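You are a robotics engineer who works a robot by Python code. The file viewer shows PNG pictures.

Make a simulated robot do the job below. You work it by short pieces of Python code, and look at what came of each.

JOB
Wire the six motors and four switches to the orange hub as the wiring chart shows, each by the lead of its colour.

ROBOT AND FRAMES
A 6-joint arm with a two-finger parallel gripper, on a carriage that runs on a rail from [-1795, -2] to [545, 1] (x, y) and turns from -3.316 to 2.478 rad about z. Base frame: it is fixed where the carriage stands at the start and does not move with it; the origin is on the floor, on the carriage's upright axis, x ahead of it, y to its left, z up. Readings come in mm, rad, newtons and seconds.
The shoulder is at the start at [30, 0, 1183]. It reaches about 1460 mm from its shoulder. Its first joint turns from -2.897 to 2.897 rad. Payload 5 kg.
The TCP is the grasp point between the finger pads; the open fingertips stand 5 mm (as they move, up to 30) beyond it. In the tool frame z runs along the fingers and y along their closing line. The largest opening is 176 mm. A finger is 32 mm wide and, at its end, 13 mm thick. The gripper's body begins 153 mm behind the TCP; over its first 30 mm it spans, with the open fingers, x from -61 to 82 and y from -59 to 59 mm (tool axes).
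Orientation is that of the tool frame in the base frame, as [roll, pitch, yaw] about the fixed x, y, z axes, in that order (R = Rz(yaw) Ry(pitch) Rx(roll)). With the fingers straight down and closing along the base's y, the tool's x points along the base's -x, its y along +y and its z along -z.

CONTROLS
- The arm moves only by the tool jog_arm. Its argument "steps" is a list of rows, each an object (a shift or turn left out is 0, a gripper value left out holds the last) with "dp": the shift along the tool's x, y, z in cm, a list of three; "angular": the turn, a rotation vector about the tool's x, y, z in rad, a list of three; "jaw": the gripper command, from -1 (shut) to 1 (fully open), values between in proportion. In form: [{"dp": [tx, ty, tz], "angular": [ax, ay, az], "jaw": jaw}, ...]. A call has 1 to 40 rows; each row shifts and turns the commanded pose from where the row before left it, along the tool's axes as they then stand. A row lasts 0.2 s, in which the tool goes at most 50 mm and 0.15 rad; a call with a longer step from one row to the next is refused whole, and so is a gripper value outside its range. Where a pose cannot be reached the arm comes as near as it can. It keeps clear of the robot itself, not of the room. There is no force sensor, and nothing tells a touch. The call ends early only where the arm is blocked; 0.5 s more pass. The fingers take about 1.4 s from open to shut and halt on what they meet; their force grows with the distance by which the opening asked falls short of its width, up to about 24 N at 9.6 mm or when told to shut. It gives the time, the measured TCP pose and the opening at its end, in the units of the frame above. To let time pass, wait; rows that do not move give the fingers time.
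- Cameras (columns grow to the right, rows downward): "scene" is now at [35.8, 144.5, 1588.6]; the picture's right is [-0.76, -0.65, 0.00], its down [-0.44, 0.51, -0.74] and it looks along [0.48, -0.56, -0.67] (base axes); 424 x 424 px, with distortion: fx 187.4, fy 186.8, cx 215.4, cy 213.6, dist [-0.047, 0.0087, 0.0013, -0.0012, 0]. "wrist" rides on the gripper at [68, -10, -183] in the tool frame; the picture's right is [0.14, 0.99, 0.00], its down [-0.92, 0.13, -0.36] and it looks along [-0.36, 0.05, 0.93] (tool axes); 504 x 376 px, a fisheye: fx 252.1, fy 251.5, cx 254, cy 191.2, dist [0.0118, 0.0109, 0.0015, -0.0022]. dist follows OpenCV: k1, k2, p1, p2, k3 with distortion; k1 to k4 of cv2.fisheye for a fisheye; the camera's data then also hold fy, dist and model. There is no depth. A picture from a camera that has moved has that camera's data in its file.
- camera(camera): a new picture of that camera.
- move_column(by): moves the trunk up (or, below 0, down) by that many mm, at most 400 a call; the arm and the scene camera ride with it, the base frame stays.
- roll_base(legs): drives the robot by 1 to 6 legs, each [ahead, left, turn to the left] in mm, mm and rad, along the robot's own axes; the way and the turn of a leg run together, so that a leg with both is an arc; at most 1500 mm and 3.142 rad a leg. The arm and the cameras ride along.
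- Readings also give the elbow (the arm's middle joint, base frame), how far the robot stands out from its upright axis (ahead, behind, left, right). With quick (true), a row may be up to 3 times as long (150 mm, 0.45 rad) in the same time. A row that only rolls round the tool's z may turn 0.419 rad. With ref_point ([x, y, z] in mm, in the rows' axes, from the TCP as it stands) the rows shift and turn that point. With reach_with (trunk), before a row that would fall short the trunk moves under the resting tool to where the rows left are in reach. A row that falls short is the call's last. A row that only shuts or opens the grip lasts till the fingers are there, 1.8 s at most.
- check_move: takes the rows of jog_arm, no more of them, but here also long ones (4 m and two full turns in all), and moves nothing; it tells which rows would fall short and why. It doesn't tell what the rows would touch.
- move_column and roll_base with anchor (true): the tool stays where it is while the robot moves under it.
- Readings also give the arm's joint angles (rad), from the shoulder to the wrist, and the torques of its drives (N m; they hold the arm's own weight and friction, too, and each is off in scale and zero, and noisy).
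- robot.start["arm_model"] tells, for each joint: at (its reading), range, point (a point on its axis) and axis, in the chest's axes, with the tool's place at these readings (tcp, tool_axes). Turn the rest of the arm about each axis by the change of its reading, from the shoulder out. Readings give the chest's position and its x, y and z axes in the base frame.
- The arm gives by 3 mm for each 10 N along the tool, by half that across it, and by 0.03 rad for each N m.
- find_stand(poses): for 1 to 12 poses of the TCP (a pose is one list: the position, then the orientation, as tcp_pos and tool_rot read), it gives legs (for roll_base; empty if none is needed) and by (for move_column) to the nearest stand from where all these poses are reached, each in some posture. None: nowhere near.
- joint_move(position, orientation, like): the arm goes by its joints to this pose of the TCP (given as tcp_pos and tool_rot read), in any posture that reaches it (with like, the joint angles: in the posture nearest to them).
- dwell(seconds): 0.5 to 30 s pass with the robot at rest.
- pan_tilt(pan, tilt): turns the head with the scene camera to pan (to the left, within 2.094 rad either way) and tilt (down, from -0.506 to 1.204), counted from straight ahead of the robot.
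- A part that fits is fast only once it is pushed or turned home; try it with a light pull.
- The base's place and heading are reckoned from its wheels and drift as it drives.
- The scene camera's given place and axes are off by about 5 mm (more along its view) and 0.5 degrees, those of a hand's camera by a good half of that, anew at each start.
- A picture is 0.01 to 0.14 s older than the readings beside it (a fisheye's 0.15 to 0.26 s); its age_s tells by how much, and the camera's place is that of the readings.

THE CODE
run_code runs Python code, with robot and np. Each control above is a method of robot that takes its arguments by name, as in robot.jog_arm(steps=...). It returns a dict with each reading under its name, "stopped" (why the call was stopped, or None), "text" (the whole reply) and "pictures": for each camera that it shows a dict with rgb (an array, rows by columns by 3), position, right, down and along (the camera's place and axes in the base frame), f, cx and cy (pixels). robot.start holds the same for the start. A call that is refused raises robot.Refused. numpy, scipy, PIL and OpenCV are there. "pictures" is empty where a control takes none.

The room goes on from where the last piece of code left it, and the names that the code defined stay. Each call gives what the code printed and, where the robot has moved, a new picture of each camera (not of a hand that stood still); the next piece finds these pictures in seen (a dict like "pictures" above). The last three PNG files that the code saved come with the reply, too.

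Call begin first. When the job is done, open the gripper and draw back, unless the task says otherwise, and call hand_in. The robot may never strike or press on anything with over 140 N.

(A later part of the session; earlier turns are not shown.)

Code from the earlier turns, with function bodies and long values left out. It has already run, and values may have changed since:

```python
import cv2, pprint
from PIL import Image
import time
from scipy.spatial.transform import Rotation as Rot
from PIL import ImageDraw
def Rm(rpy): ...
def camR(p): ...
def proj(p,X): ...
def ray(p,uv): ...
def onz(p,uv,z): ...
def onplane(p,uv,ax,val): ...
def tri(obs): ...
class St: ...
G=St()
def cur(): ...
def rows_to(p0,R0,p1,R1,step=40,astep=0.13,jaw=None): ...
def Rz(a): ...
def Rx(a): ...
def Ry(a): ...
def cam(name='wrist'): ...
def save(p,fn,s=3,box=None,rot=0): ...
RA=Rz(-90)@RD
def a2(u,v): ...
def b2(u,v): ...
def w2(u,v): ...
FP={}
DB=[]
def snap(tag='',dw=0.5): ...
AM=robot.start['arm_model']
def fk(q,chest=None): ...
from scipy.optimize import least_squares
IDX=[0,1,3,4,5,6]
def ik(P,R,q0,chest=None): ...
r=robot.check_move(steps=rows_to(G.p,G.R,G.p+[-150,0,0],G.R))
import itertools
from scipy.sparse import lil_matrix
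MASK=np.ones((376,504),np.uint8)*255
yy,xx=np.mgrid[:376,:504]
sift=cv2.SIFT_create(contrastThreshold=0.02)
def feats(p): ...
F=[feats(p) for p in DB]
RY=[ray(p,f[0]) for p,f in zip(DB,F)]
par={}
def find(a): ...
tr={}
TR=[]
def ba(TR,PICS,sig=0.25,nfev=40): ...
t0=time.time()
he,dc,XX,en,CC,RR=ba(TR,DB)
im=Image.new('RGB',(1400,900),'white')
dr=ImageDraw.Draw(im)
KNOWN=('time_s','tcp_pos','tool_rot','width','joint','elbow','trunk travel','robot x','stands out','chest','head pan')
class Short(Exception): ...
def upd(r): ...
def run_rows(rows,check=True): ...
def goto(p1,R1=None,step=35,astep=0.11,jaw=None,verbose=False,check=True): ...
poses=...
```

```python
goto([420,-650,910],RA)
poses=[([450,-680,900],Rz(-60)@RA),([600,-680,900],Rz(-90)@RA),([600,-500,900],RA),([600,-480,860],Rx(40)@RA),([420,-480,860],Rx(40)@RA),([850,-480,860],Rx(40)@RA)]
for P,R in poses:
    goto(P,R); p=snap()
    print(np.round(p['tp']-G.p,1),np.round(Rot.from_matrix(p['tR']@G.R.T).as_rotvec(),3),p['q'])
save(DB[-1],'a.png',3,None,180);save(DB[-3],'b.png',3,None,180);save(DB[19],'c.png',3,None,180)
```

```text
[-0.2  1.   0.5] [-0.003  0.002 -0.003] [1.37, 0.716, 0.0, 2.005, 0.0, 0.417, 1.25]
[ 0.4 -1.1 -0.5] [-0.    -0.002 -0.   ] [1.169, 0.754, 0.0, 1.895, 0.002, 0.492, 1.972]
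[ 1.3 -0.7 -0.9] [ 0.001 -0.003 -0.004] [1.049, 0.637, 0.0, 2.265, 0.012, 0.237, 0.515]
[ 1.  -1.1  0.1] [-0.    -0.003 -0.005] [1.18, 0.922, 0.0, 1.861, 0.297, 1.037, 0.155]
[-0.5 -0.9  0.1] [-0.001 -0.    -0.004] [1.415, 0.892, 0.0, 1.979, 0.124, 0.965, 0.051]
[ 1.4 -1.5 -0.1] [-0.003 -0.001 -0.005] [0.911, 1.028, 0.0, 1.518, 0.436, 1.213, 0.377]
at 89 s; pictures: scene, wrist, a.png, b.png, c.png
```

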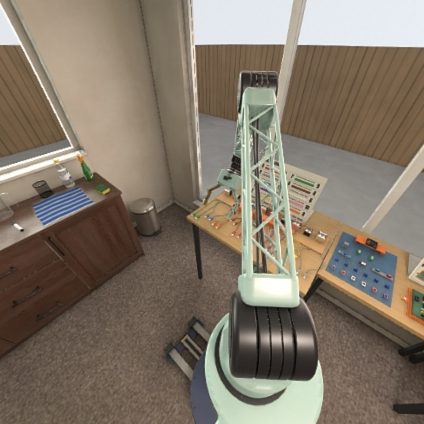

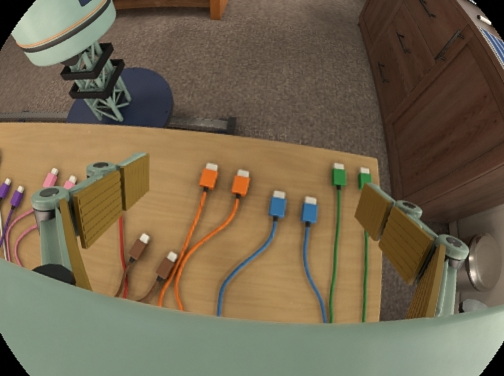

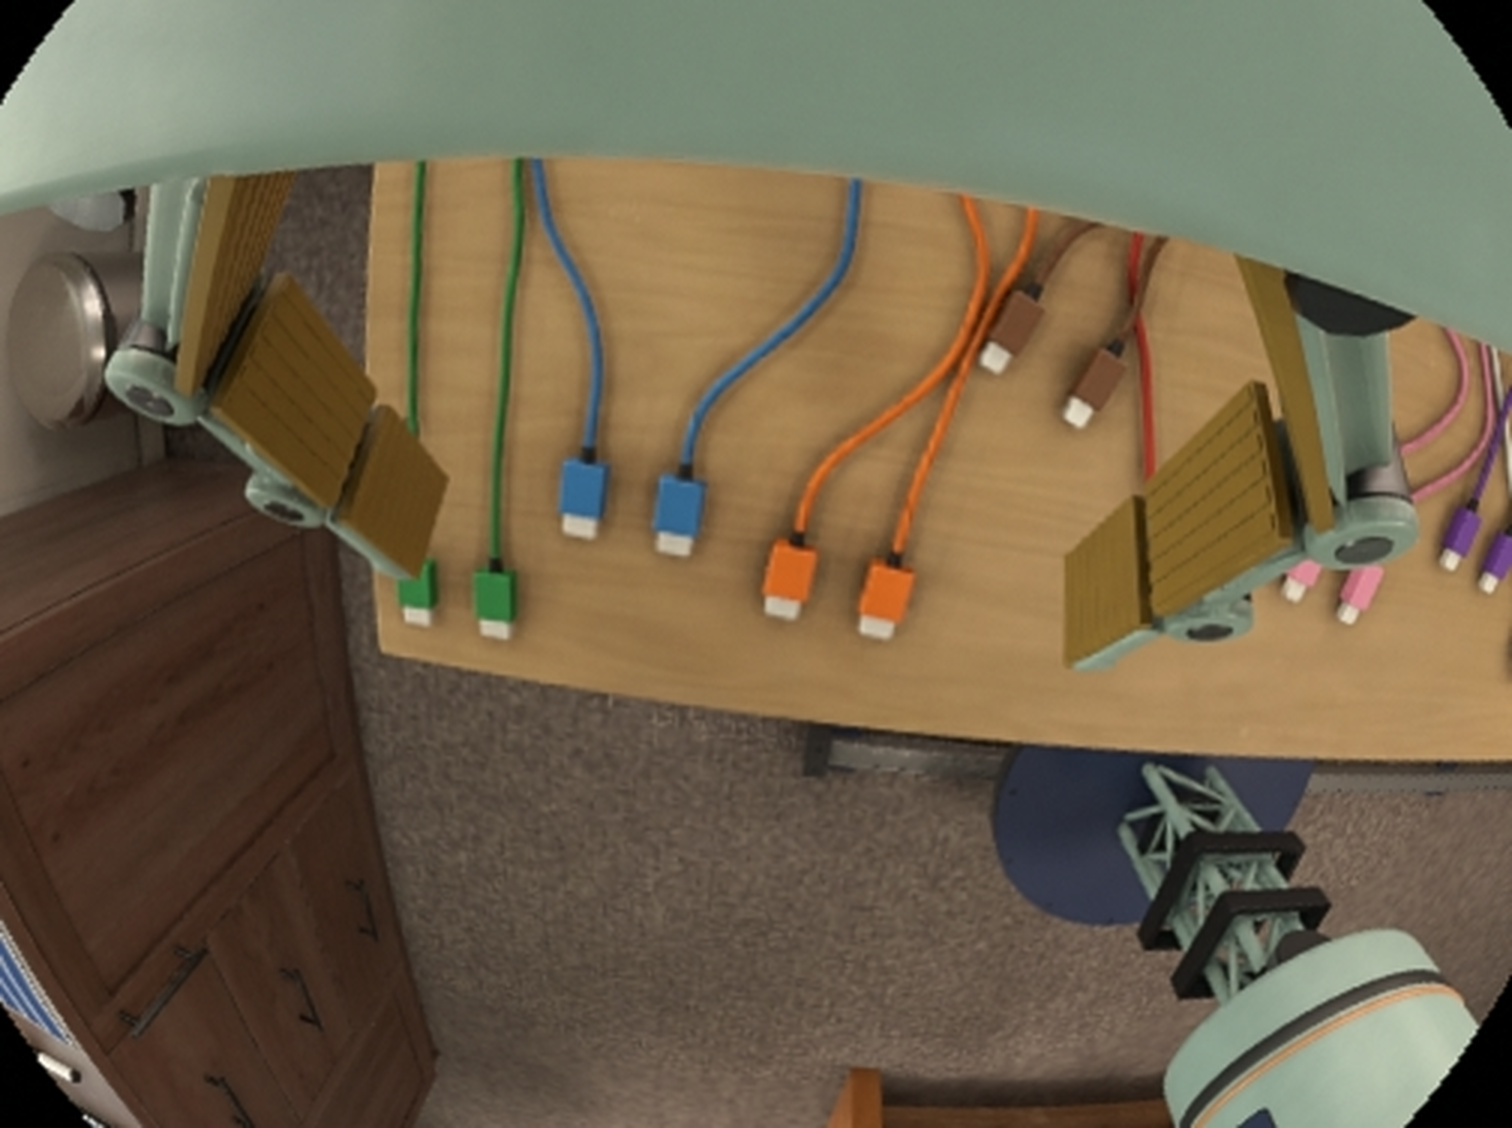

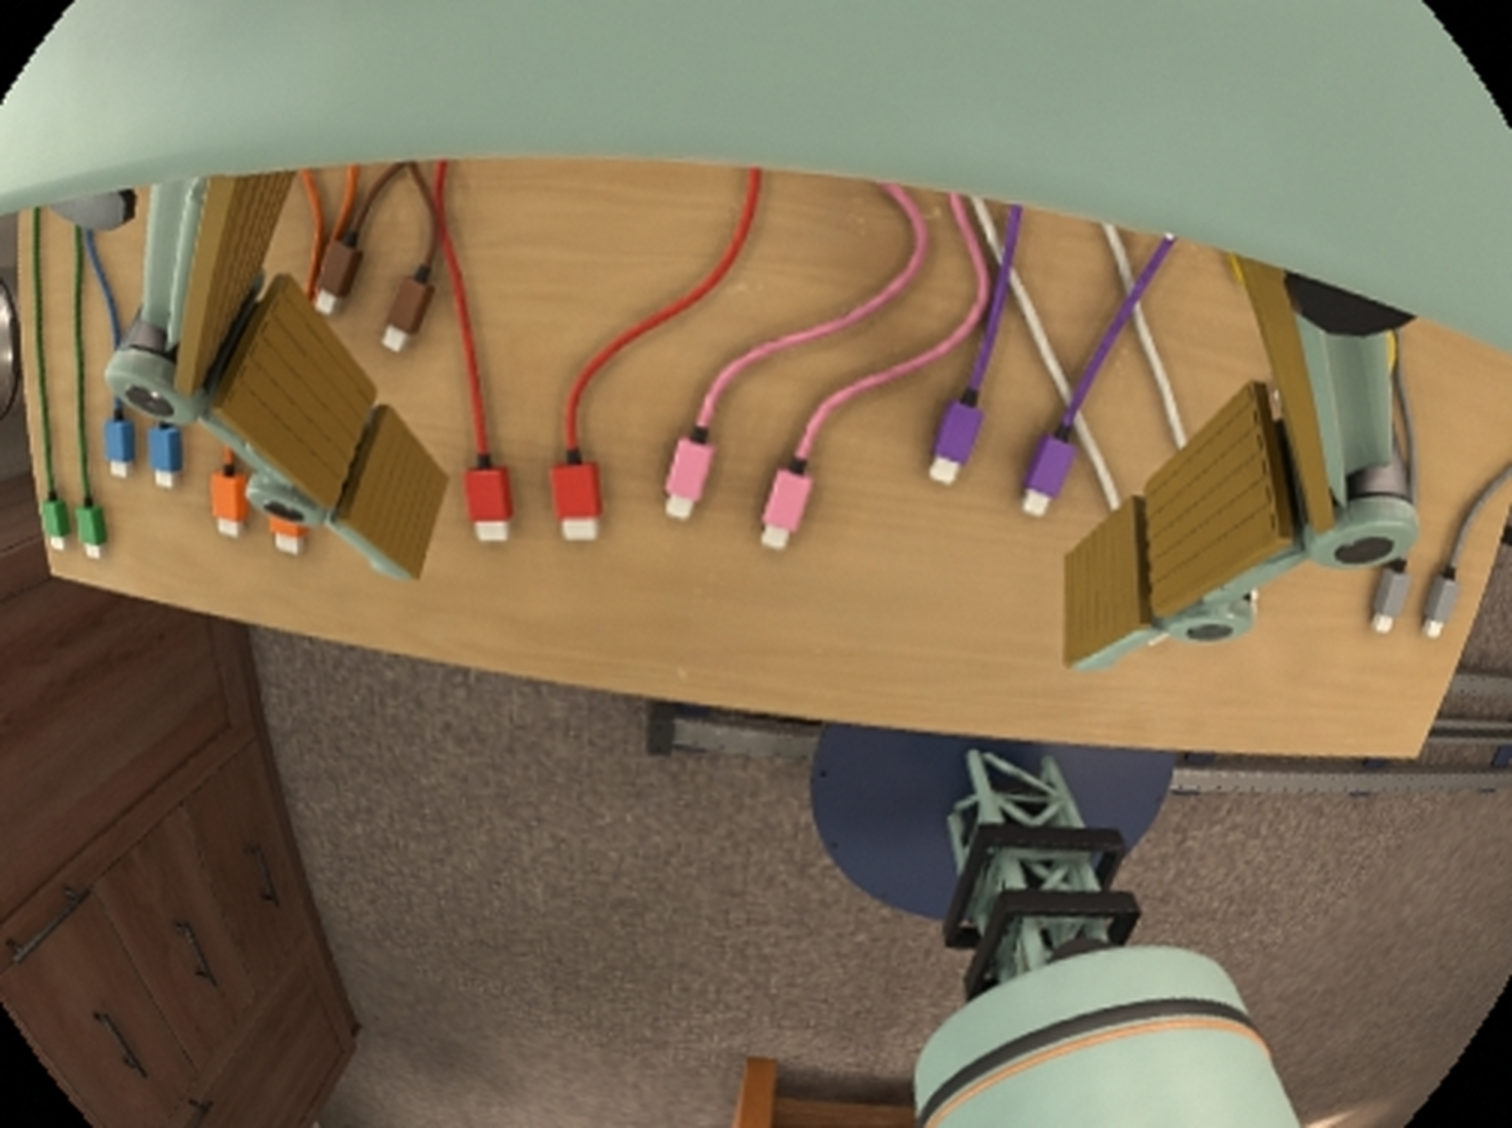

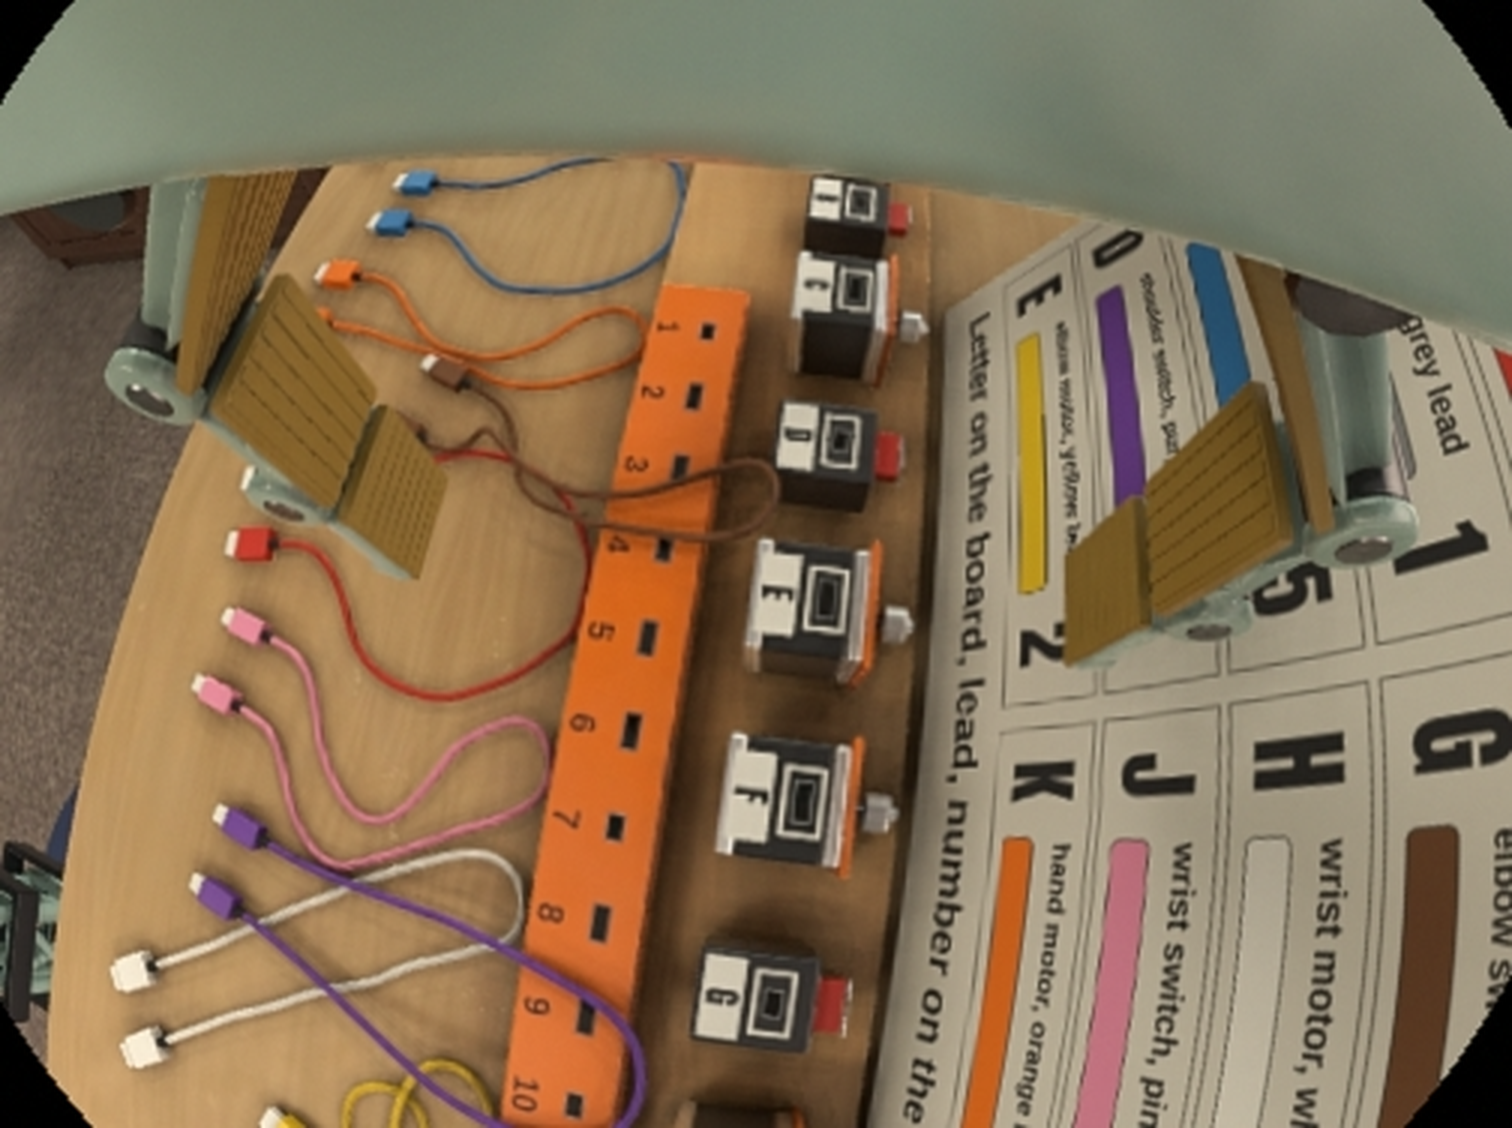

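```python
def build_tracks(PICS,F,maxb=330):
    RY=[ray(p,f[0]) for p,f in zip(PICS,F)]
    par={}
    def find(a):
        while par.setdefault(a,a)!=a: a=par[a]
        return a
    for i,j in itertools.combinations(range(len(PICS)),2):
        b=PICS[j]['position']-PICS[i]['position']
        if np.linalg.norm(b)>maxb: continue
        n=np.cross(b,RY[i]);n/=np.linalg.norm(n,axis=1)[:,None]
        E=np.abs(n@RY[j].T)
        D=np.sqrt(np.maximum(0,(F[i][1]**2).sum(1)[:,None]+(F[j][1]**2).sum(1)[None]-2*F[i][1]@F[j][1].T))
        D[E>0.02]=1e4
        o=np.argsort(D,1)[:,:2]; back=D.argmin(0)
        for a in range(len(D)):
            c=o[a,0]
            if D[a,c]<200 and D[a,c]<0.7*D[a,o[a,1]] and back[c]==a:
                X,e=tri([(PICS[i],F[i][0][a]),(PICS[j],F[j][0][c])])
                if 770<X[2]<1150 and -1000<X[1]<-380 and -200<X[0]<1100: par[find((i,a))]=find((j,c))
    tr={}
    for a in list(par): tr.setdefault(find(a),[]).append(a)
    TR=[]
    for t in tr.values():
        d={}
        for i,a in t: d.setdefault(i,[]).append(F[i][0][a])
        if any(np.ptp(np.array(v),axis=0).max()>0.5 for v in d.values()): continue
        if len(d)<3: continue
        X,e=tri([(PICS[i],v[0]) for i,v in d.items()])
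        if np.abs(e).max()<4: TR.append((X,[(i,v[0]) for i,v in d.items()]))
    return TR
CAL=list(DB)
F=[feats(p) for p in CAL]
TR=build_tracks(CAL,F); print(len(TR),np.bincount([i for t in TR for i,_ in t[1]]))
he,dc,XX,en,CC,RR=ba(TR,CAL,nfev=30)
print(he.round(2),dc.std(0).round(2),np.percentile(en,[50,80,95]))
def withpose(p,C,R):
    q=dict(p);q['position']=C;q['right'],q['down'],q['along']=R.T;return q
CALF=[withpose(p,C,R) for p,C,R in zip(CAL,CC,RR)]
def sample(p,X,shape):
    uv=proj(p,X).astype(np.float32);mx=uv[:,0].reshape(shape);my=uv[:,1].reshape(shape)
    return cv2.remap(p['rgb'],mx,my,cv2.INTER_CUBIC),cv2.remap(MASK,mx,my,cv2.INTER_NEAREST)
def grid(x0,x1,y0,y1,z,s):
    # picture as seen from the robot: right = -x, down = +y
    xs=x1-np.arange(int((x1-x0)*s))/s; ys=y0+np.arange(int((y1-y0)*s))/s
    gx,gy=np.meshgrid(xs,ys); return np.c_[gx.ravel(),gy.ravel(),np.full(gx.size,z)],gx.shape
def ortho(PICS,x0,x1,y0,y1,z,s,pw=6,ticks=10,mask=True):
    X,sh=grid(x0,x1,y0,y1,z,s);acc=np.zeros(sh+(3,));W=np.zeros(sh)+1e-12
    for p in PICS:
        im,m=sample(p,X,sh);d=p['position']-X;r=np.linalg.norm(d,axis=1)
        wt=((d[:,2]/r*250/r)**pw).reshape(sh)*((m>0) if mask else 1)
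        acc+=im*wt[...,None];W+=wt
    im=Image.fromarray(np.clip(acc/W[...,None],0,255).astype(np.uint8))
    if ticks:
        dr=ImageDraw.Draw(im)
        for x in np.arange(np.ceil(x0/ticks)*ticks,x1,ticks): dr.line([(x1-x)*s,0,(x1-x)*s,6],fill='cyan');dr.text(((x1-x)*s-9,7),str(int(x)),fill='cyan')
        for y in np.arange(np.ceil(y0/ticks)*ticks,y1,ticks): dr.line([0,(y-y0)*s,6,(y-y0)*s],fill='cyan');dr.text((8,(y-y0)*s-5),str(int(y)),fill='cyan')
    return im
ortho(CALF,220,1020,-820,-370,786,2,ticks=50).save('a.png')
def vst(ims):
    W=max(i.width for i in ims);o=Image.new('RGB',(W,sum(i.height for i in ims)));y=0
    for i in ims:o.paste(i,(0,y));y+=i.height
    return o
def hst(ims):
    H=max(i.height for i in ims);o=Image.new('RGB',(sum(i.width for i in ims),H));x=0
    for i in ims:o.paste(i,(x,0));x+=i.width
    return o
vst([ortho(CALF,620,830,-710,-645,810.5,7),ortho(CALF,430,640,-710,-645,810.5,7)]).save('b.png')
for nm,m in [('hub',(abs(XX[:,2]-810.5)<4)&(abs(XX[:,1]+680)<25)),('mot',(abs(XX[:,2]-831)<4)&(abs(XX[:,1]+745)<20)),('sw',(abs(XX[:,2]-819)<4)&(abs(XX[:,1]+745)<20))]: print(nm,m.sum(),np.median(XX[m,2]))
```

```text
2195 [459 270 497 590 404 189 250 476 619 414 213 217 496 727 730 636 455 279
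 387 372 278 211 471 431 260  98  82  68]
[-0.92  1.63  0.37  3.69 -1.4   0.45] [0.56 0.63 0.57 0.96 1.08 0.84] [0.17802786 0.44904791 1.52738734]
hub 200 808.5109808337913
mot 155 828.4194341890225
sw 88 816.7209910810094
at 89 s; pictures: a.png, b.png
```

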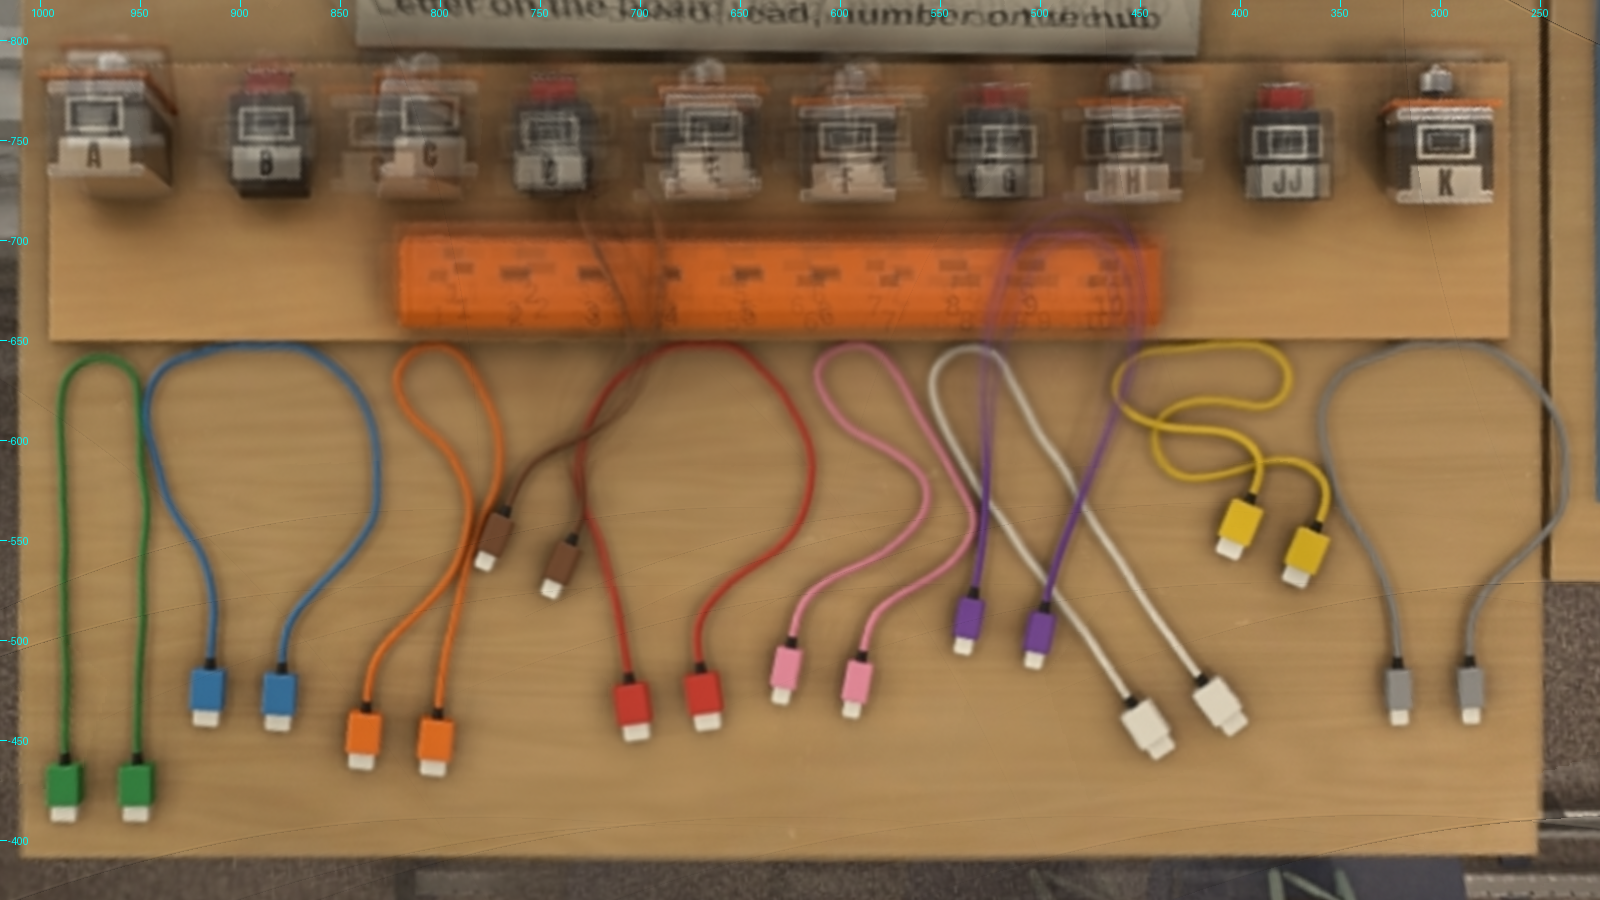

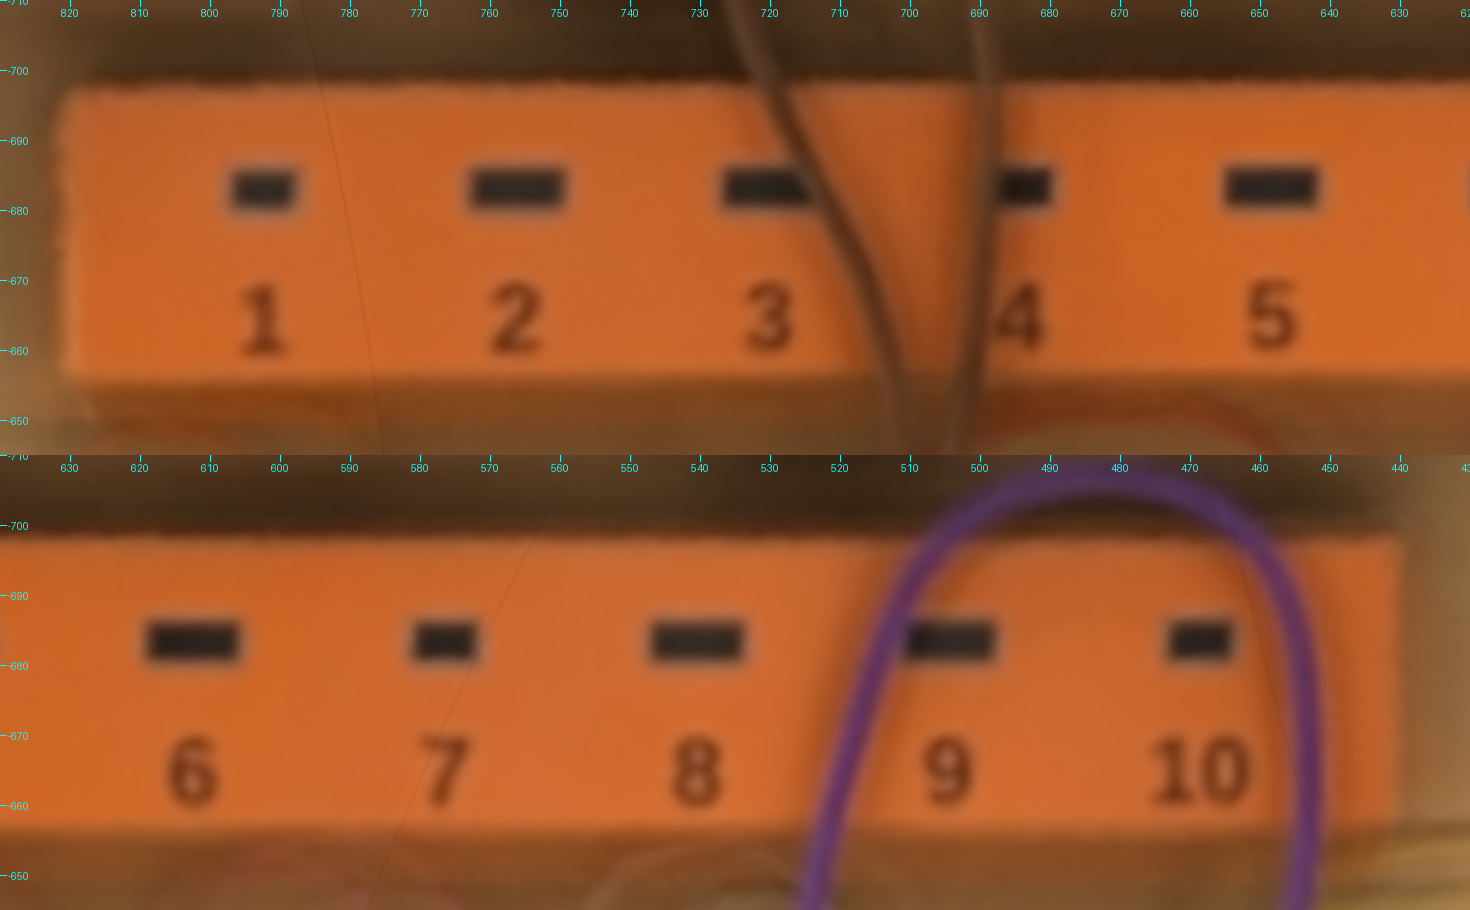

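```python
import scipy.sparse as sp, scipy.sparse.linalg as spl
M0t=np.mean([p['tR'].T@(p['position']-p['tp']) for p in CAL],0); M0R=Rot.from_matrix([p['tR'].T@camR(p) for p in CAL]).mean().as_matrix()
print(M0t)
def prior_cam(p):
    C=(p['position']+p['tp']+p['tR']@M0t)/2; R=Rot.from_matrix([camR(p),p['tR']@M0R]).mean().as_matrix(); return C,R
p0=CAL[0]
def fish(c):
    d=p0['dist'];r=np.hypot(c[:,0],c[:,1])+1e-12;th=np.arctan2(r,c[:,2]);td=th*(1+d[0]*th**2+d[1]*th**4+d[2]*th**6+d[3]*th**8)
    return np.c_[p0['f']*td*c[:,0]/r+p0['cx'],p0['fy']*td*c[:,1]/r+p0['cy']]
def ba2(TR,PICS,sig=0.2,it=15):
    n=len(PICS);m=len(TR)
    ci=np.array([i for t in TR for i,_ in t[1]]);pi=np.array([k for k,t in enumerate(TR) for _ in t[1]]);uv=np.array([u for t in TR for _,u in t[1]]);N=len(uv)
    pr=[prior_cam(p) for p in PICS];C0=np.array([a for a,b in pr]);R0=np.array([b for a,b in pr])
    T=np.zeros((n,6));he=np.zeros(6);X=np.array([t[0] for t in TR])
    def f(T,X):
        Rc=R0@Rot.from_rotvec(T[:,3:]/1000).as_matrix(); C=C0+np.einsum('nij,nj->ni',R0,T[:,:3])
        f.C=C;f.R=Rc
        return fish(np.einsum('ni,nij->nj',X[pi]-C[ci],Rc[ci]))-uv
    sg=np.array([.45,.45,.45,1.1,1.1,1.1])
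    for k in range(it):
        e=f(T,X);en=np.linalg.norm(e,axis=1);s=sig*max(1,4-k);wt=1/np.sqrt(1+(en/s)**2/2)/sig*(en<(1.0 if k>6 else 9))
        rows=[];cols=[];vals=[]
        for a in range(9):
            T2=T.copy();X2=X.copy()
            if a<6:T2[:,a]+=1e-3;col=6+6*ci+a
            else:X2[:,a-6]+=1e-3;col=6+6*n+3*pi+a-6
            J=(f(T2,X2)-e)/1e-3*wt[:,None]
            for b in range(2): rows.append(2*np.arange(N)+b);cols.append(col);vals.append(J[:,b])
        kk=np.arange(6*n)
        rows+=[2*N+kk,2*N+kk,2*N+6*n+np.arange(6)];cols+=[6+kk,kk%6,np.arange(6)];vals+=[1/sg[kk%6],-1/sg[kk%6],1/np.array([3,3,3,6,6,6.])]
        J=sp.csr_matrix((np.concatenate(vals),(np.concatenate(rows),np.concatenate(cols))),shape=(2*N+6*n+6,6+6*n+3*m))
        r=np.r_[(e*wt[:,None]).ravel(),((T-he)/sg).ravel(),he/[3,3,3,6,6,6]]
        H=(J.T@J+sp.eye(J.shape[1])*1e-4).tocsc();lu=spl.splu(H);dx=-lu.solve(J.T@r)
        he+=dx[:6];T+=dx[6:6+6*n].reshape(n,6);X+=dx[6+6*n:].reshape(m,3)
    e=f(T,X);print('sd he',np.sqrt([lu.solve(np.eye(H.shape[0],1,-i)[:,0])[i] for i in range(6)]).round(2))
    return he,T-he,X,np.linalg.norm(e,axis=1),f.C,f.R
he,dc,XX,en,CC,RR=ba2(TR,CAL)
print(he.round(2),dc.std(0).round(2),np.percentile(en,[50,80,95]))
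CALF=[withpose(p,C,R) for p,C,R in zip(CAL,CC,RR)]
Mt=M0t+M0R@he[:3];MR=M0R@Rot.from_rotvec(he[3:]/1000).as_matrix();print(Mt,MR.T.round(4))
for nm,m in [('hub',(abs(XX[:,2]-809)<4)&(abs(XX[:,1]+680)<25)),('mot',(abs(XX[:,2]-829)<4)&(abs(XX[:,1]+745)<20)),('sw',(abs(XX[:,2]-817)<4)&(abs(XX[:,1]+745)<20))]: print(nm,m.sum(),np.median(XX[m,2]))
TOOLCAM=withpose(p0,Mt,MR)
def gridim(rgb,box,s,step=10):
    im=Image.fromarray(rgb).crop(box);im=im.resize((im.width*s,im.height*s),Image.BICUBIC);dr=ImageDraw.Draw(im)
    for u in range(-(-box[0]//step)*step,box[2],step): x=(u-box[0]+.5)*s;dr.line([x,0,x,6],fill='cyan');dr.text((x-8,7),str(u),fill='cyan')
    for v in range(-(-box[1]//step)*step,box[3],step): y=(v-box[1]+.5)*s;dr.line([0,y,6,y],fill='cyan');dr.text((8,y-5),str(v),fill='cyan')
    return im
# finger pad planes rectified: tool z to the right, tool x up
def toolplane(rgb,y,z0=-90,z1=50,x0=-30,x1=30,s=5):
    gz,gx=np.meshgrid(z0+np.arange((z1-z0)*s)/s,x1-np.arange((x1-x0)*s)/s)
    uv=proj(TOOLCAM,np.c_[gx.ravel(),np.full(gx.size,y),gz.ravel()]).astype(np.float32)
    im=Image.fromarray(cv2.remap(rgb,uv[:,0].reshape(gx.shape),uv[:,1].reshape(gx.shape),cv2.INTER_CUBIC));dr=ImageDraw.Draw(im)
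    for z in range(z0,z1,10): dr.line([(z-z0)*s,0,(z-z0)*s,8],fill='cyan');dr.text(((z-z0)*s-5,8),str(z),fill='cyan')
    for x in range(x0,x1,10): dr.line([0,(x1-x)*s,8,(x1-x)*s],fill='cyan');dr.text((8,(x1-x)*s-5),str(x),fill='cyan')
    return im
avg=np.mean([p['rgb'] for p in CAL],0).astype(np.uint8)
vst([hst([toolplane(avg,-88),toolplane(avg,88)]),hst([toolplane(FP[-0.5][0]['rgb'],-22.1),toolplane(FP[-0.5][0]['rgb'],22.1)])]).save('a.png')
hst([gridim(FP[j][0]['rgb'],(215,145,305,260),6) for j in (-0.5,-0.75,-1)]).save('b.png')
```

```text
[  68.4989102    -9.62742697 -183.0735484 ]
sd he [0.15 0.16 0.25 0.35 0.32 0.43]
[-0.92  1.85  0.53  3.78 -1.25  0.51] [0.35 0.42 0.33 0.83 0.86 0.67] [0.1671069  0.4567799  1.65614645]
[  66.47578847  -10.2762431  -183.25459198] [[ 0.1374  0.9905  0.0013]
 [-0.9244  0.1287 -0.359 ]
 [-0.3558  0.0481  0.9333]]
hub 205 808.3135662203557
mot 171 828.1580886111047
sw 91 816.4701288350606
at 89 s; pictures: a.png, b.png
```

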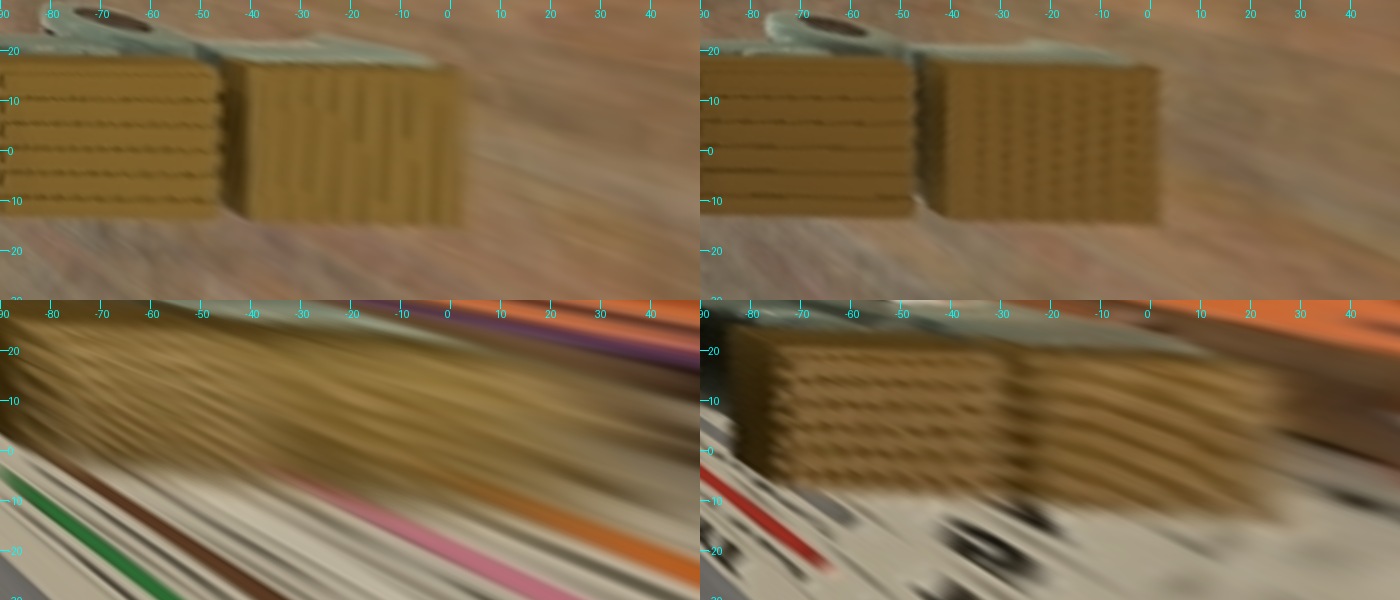

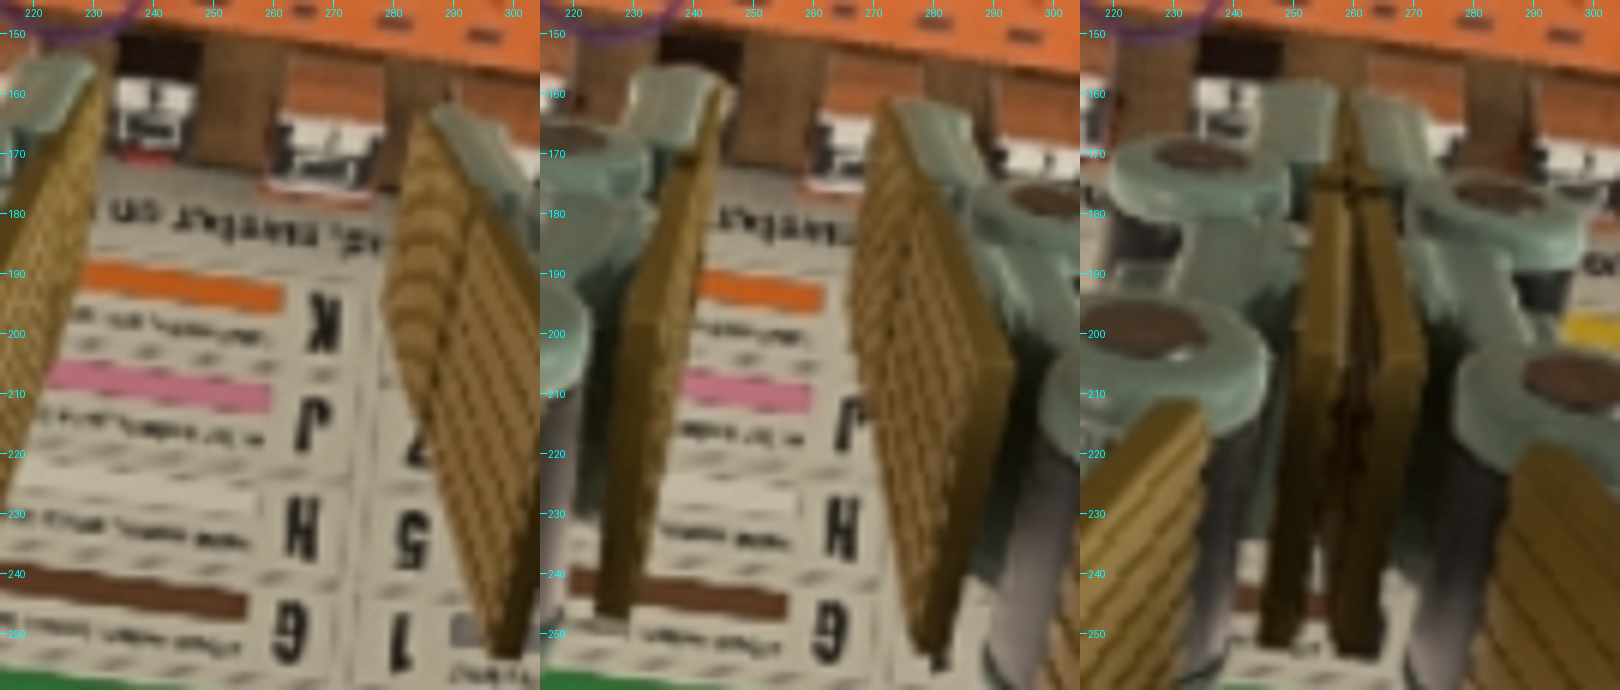

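```python
for nm,uv,x in [('44R',(284.5,163),16),('44Rb',(278,194),-16),('44L',(232,155.5),16),('22R',(272,160.5),16),('22L',(245.5,157),16),('0',(259,159),16)]:
    print(nm,onplane(TOOLCAM,uv,0,x).round(1))
vst([ortho(CALF,620,830,-700,-665,808.3,7),ortho(CALF,430,640,-700,-665,808.3,7),
 hst([ortho(CALF,x-24,x+24,-775,-725,828.2,6) for x in (955,810,667)]+[ortho(CALF,x-24,x+24,-775,-725,816.5,6) for x in (882,742)]),
 hst([ortho(CALF,x-24,x+24,-775,-725,828.2,6) for x in (597,455,303)]+[ortho(CALF,x-24,x+24,-775,-725,816.5,6) for x in (523,378)])]).save('a.png')
# height sweep for the plugs
def sweep(PICS,x0,x1,y0,y1,zs,s=2):
    out=[]
    for z in zs:
        X,sh=grid(x0,x1,y0,y1,z,s);ims=[]
        for p in PICS:
            im,m=sample(p,X,sh);d=p['position']-X.mean(0)
            if m.min()>0 and np.linalg.norm(d)<400:
                g=im.astype(float).sum(2);g=g-cv2.GaussianBlur(g,(0,0),3*s);ims.append(g/g.std())
        out.append(np.var(ims,0).mean())
    out=np.array(out);return zs[out.argmin()].round(2),out.min().round(2),len(ims)
zs=np.arange(776,795,.25)
for nm,b in [('red blade',(695,710,-462,-448)),('red rear',(695,712,-485,-474)),('pink rear',(584,598,-496,-486)),('pink blade',(588,600,-474,-460)),('cable',(935,960,-560,-500)),('wood',(520,640,-440,-400)),('wood',(620,690,-620,-560)),('wood',(850,910,-620,-560)),('wood',(270,330,-620,-560)),('board',(300,420,-700,-660))]:
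    print(nm,sweep(CALF,*b,zs))
vst([hst([ortho(CALF,655,720,-495,-445,z,10),ortho(CALF,575,640,-505,-455,z,10)]) for z in (786,)]).save('b.png')
```

```text
44R [[16.  23.  26.5]]
44Rb [[-16.   23.4  33.9]]
44L [[ 16.  -22.6  27.8]]
22R [[16.  12.2 29.1]]
22L [[ 16.  -11.   28.7]]
0 [[16.   0.8 28. ]]
red blade (np.float64(786.75), np.float64(0.07), 11)
red rear (np.float64(785.5), np.float64(0.26), 9)
pink rear (np.float64(786.5), np.float64(0.1), 9)
pink blade (np.float64(786.5), np.float64(0.06), 10)
cable (np.float64(781.25), np.float64(0.05), 5)
wood (np.float64(780.25), np.float64(0.22), 5)
wood (np.float64(780.5), np.float64(0.21), 14)
wood (np.float64(779.5), np.float64(0.13), 8)
wood (np.float64(779.25), np.float64(0.18), 3)
board (np.float64(786.25), np.float64(0.41), 8)
at 89 s; pictures: a.png, b.png
```

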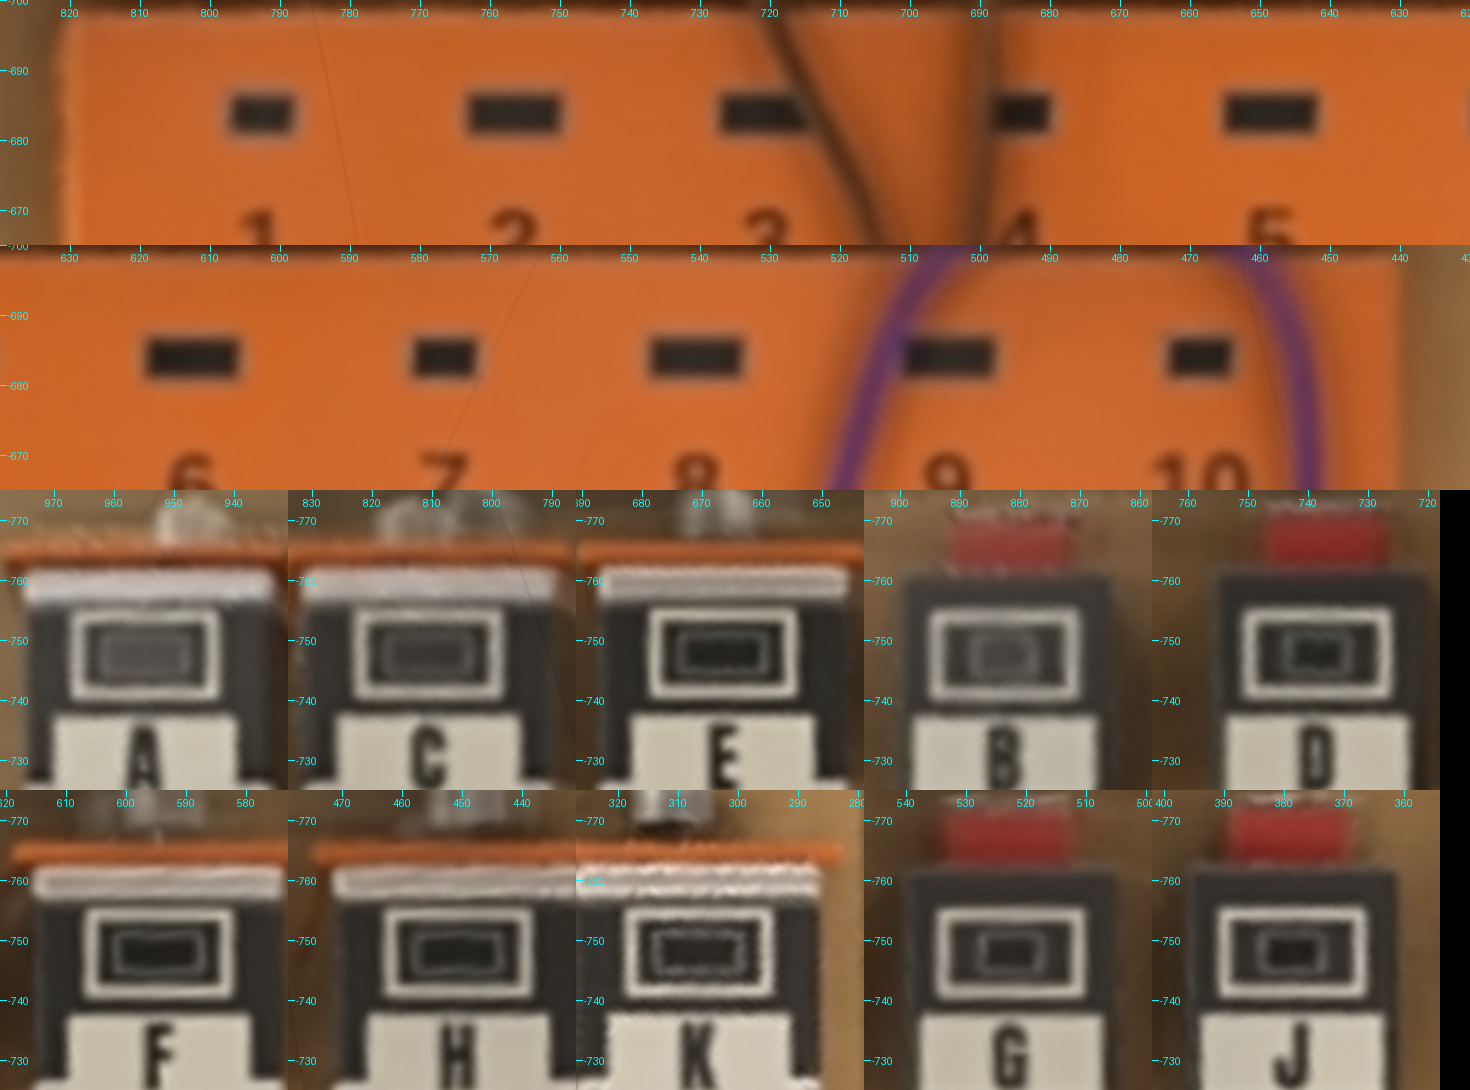

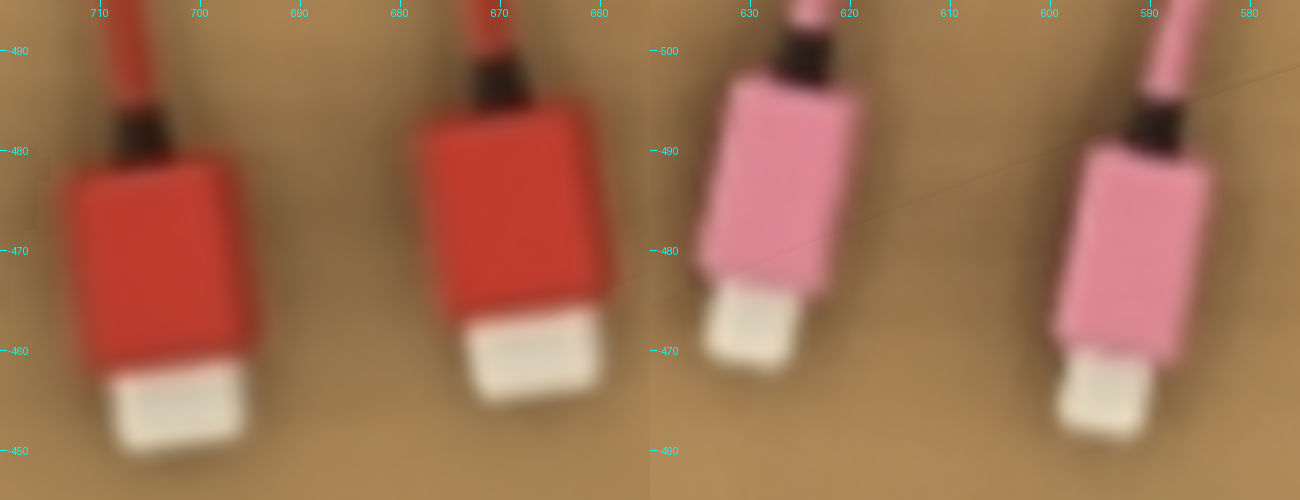

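```python
ZT=780.0;ZH=808.3;ZM=828.2;ZS=816.4
def symc(x,y,z,hx,hy):
    s=5
    for it in range(2):
        im=np.array(ortho(CALF,x-hx-3,x+hx+3,y-hy-3,y+hy+3,z,s,ticks=0)).astype(np.float32).sum(2)
        t=im[::-1,::-1][3*s:-3*s,3*s:-3*s].copy()
        c=cv2.matchTemplate(im,t,cv2.TM_CCOEFF_NORMED);j,i=np.unravel_index(c.argmax(),c.shape)
        di=(c[j,i-1]-c[j,i+1])/(2*(c[j,i-1]-2*c[j,i]+c[j,i+1]));dj=(c[j-1,i]-c[j+1,i])/(2*(c[j-1,i]-2*c[j,i]+c[j+1,i]))
        u=(im.shape[1]-1)/2+(i+di-3*s)/2;v=(im.shape[0]-1)/2+(j+dj-3*s)/2
        x=x+hx+3-u/s;y=y-hy-3+v/s
    return np.array([x,y,z]),c.max()
PORT={}
for k in [1,2,5,6,7,8,10]:
    PORT[k],c=symc(792.4-36*(k-1),-683.7,ZH,10,7);print(k,PORT[k].round(2),round(c,3))
ks=list(PORT);fx=np.polyfit(ks,[PORT[k][0] for k in ks],1);fy=np.polyfit(ks,[PORT[k][1] for k in ks],1);print(fx,fy)
for k in [3,4,9]: PORT[k]=np.array([np.polyval(fx,k),np.polyval(fy,k),ZH])
for k,x,z in zip('ABCDEFGHJK',[954.7,882.5,810.5,738.5,666.5,594.5,522.5,450.5,378.5,306.5],[ZM,ZS,ZM,ZS,ZM,ZM,ZS,ZM,ZS,ZM]):
    PORT[k],c=symc(x,-747.8,z,14,8);print(k,PORT[k].round(2),round(c,3))
m=(XX[:,1]<-803)&(XX[:,0]>430)&(XX[:,0]<830)&(XX[:,2]>795)
Pc=XX[m]
for it in range(6):
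    c0=Pc.mean(0);nC=np.linalg.svd(Pc-c0)[2][2];nC*=np.sign(nC[2]);d=(Pc-c0)@nC;Pc=Pc[np.abs(d-np.median(d))<2.2*d.std()]
print(c0,nC,d.std(),len(Pc))
# planar textures
class Tex:
    def __init__(s,o,eu,ev,W,H,sc=3,PICS=None):
        s.o=np.array(o,float);s.eu=np.array(eu,float);s.ev=np.array(ev,float);s.n=np.cross(s.ev,s.eu);s.sc=sc
        gu,gv=np.meshgrid(np.arange(int(W*sc))/sc,np.arange(int(H*sc))/sc);X=s.o+gu.reshape(-1,1)*s.eu+gv.reshape(-1,1)*s.ev
        acc=np.zeros(gu.shape+(3,));Wt=np.zeros(gu.shape)+1e-12
        for p in PICS or CALF:
            im,m=sample(p,X,gu.shape);d=p['position']-X;r=np.linalg.norm(d,axis=1)
            wt=((np.maximum(d@s.n,0)/r*250/r)**6).reshape(gu.shape)*cv2.GaussianBlur(cv2.erode(m,np.ones((9,9))).astype(np.float32)/255,(0,0),2)**3
            acc+=im*wt[...,None];Wt+=wt
        s.im=(acc/Wt[...,None]).astype(np.float32);s.W=Wt;s.g=s.im.mean(2)
    def X(s,u,v): return s.o+u/s.sc*s.eu+v/s.sc*s.ev
    def uv(s,X): return np.c_[(X-s.o)@s.eu,(X-s.o)@s.ev]*s.sc
eu=np.array([-1.,0,0]);eu-=nC*(eu@nC);eu/=np.linalg.norm(eu);ev=np.cross(eu,nC);ev*=-np.sign(ev[2])
TC=Tex(c0-eu*((835-c0[0]))-ev*150,eu,ev,410,230,2)
TH=Tex([822,-700,ZH],[-1,0,0],[0,1,0],384,46)
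TD={k:Tex(PORT[k]+[22,-16,0],[-1,0,0],[0,1,0],44,44) for k in 'ABCDEFGHJK'}
print(TC.n,TH.n)
toim=lambda a:Image.fromarray(np.clip(a,0,255).astype(np.uint8))
vst([toim(TC.im),toim(TH.im),hst([toim(t.im) for t in TD.values()])]).save('a.png')
```

```text
1 [ 792.65 -683.72  808.3 ] 0.996
2 [ 756.61 -683.78  808.3 ] 0.997
5 [ 648.6  -683.88  808.3 ] 0.997
6 [ 612.62 -683.91  808.3 ] 0.996
7 [ 576.56 -683.94  808.3 ] 0.996
8 [ 540.61 -683.97  808.3 ] 0.999
10 [ 468.61 -684.03  808.3 ] 0.813
[-36.00318212 828.62460453] [-3.27840664e-02 -6.83706410e+02]
A [ 954.86 -747.67  828.2 ] 0.964
B [ 882.7  -747.59  816.4 ] 0.981
C [ 810.69 -747.84  828.2 ] 0.984
D [ 738.54 -747.8   816.4 ] 0.994
E [ 666.59 -747.92  828.2 ] 0.991
F [ 594.58 -747.93  828.2 ] 0.99
G [ 522.6  -747.92  816.4 ] 0.993
H [ 450.72 -748.01  828.2 ] 0.989
J [ 378.68 -748.02  816.4 ] 0.993
K [ 306.57 -748.09  828.2 ] 0.986
[ 621.73008966 -837.61691469  859.26434759] [0.01096695 0.86673022 0.49865665] 0.3894583883524897 663
[0.01096695 0.86673022 0.49865665] [ 0. -0.  1.]
at 89 s; pictures: a.png
```

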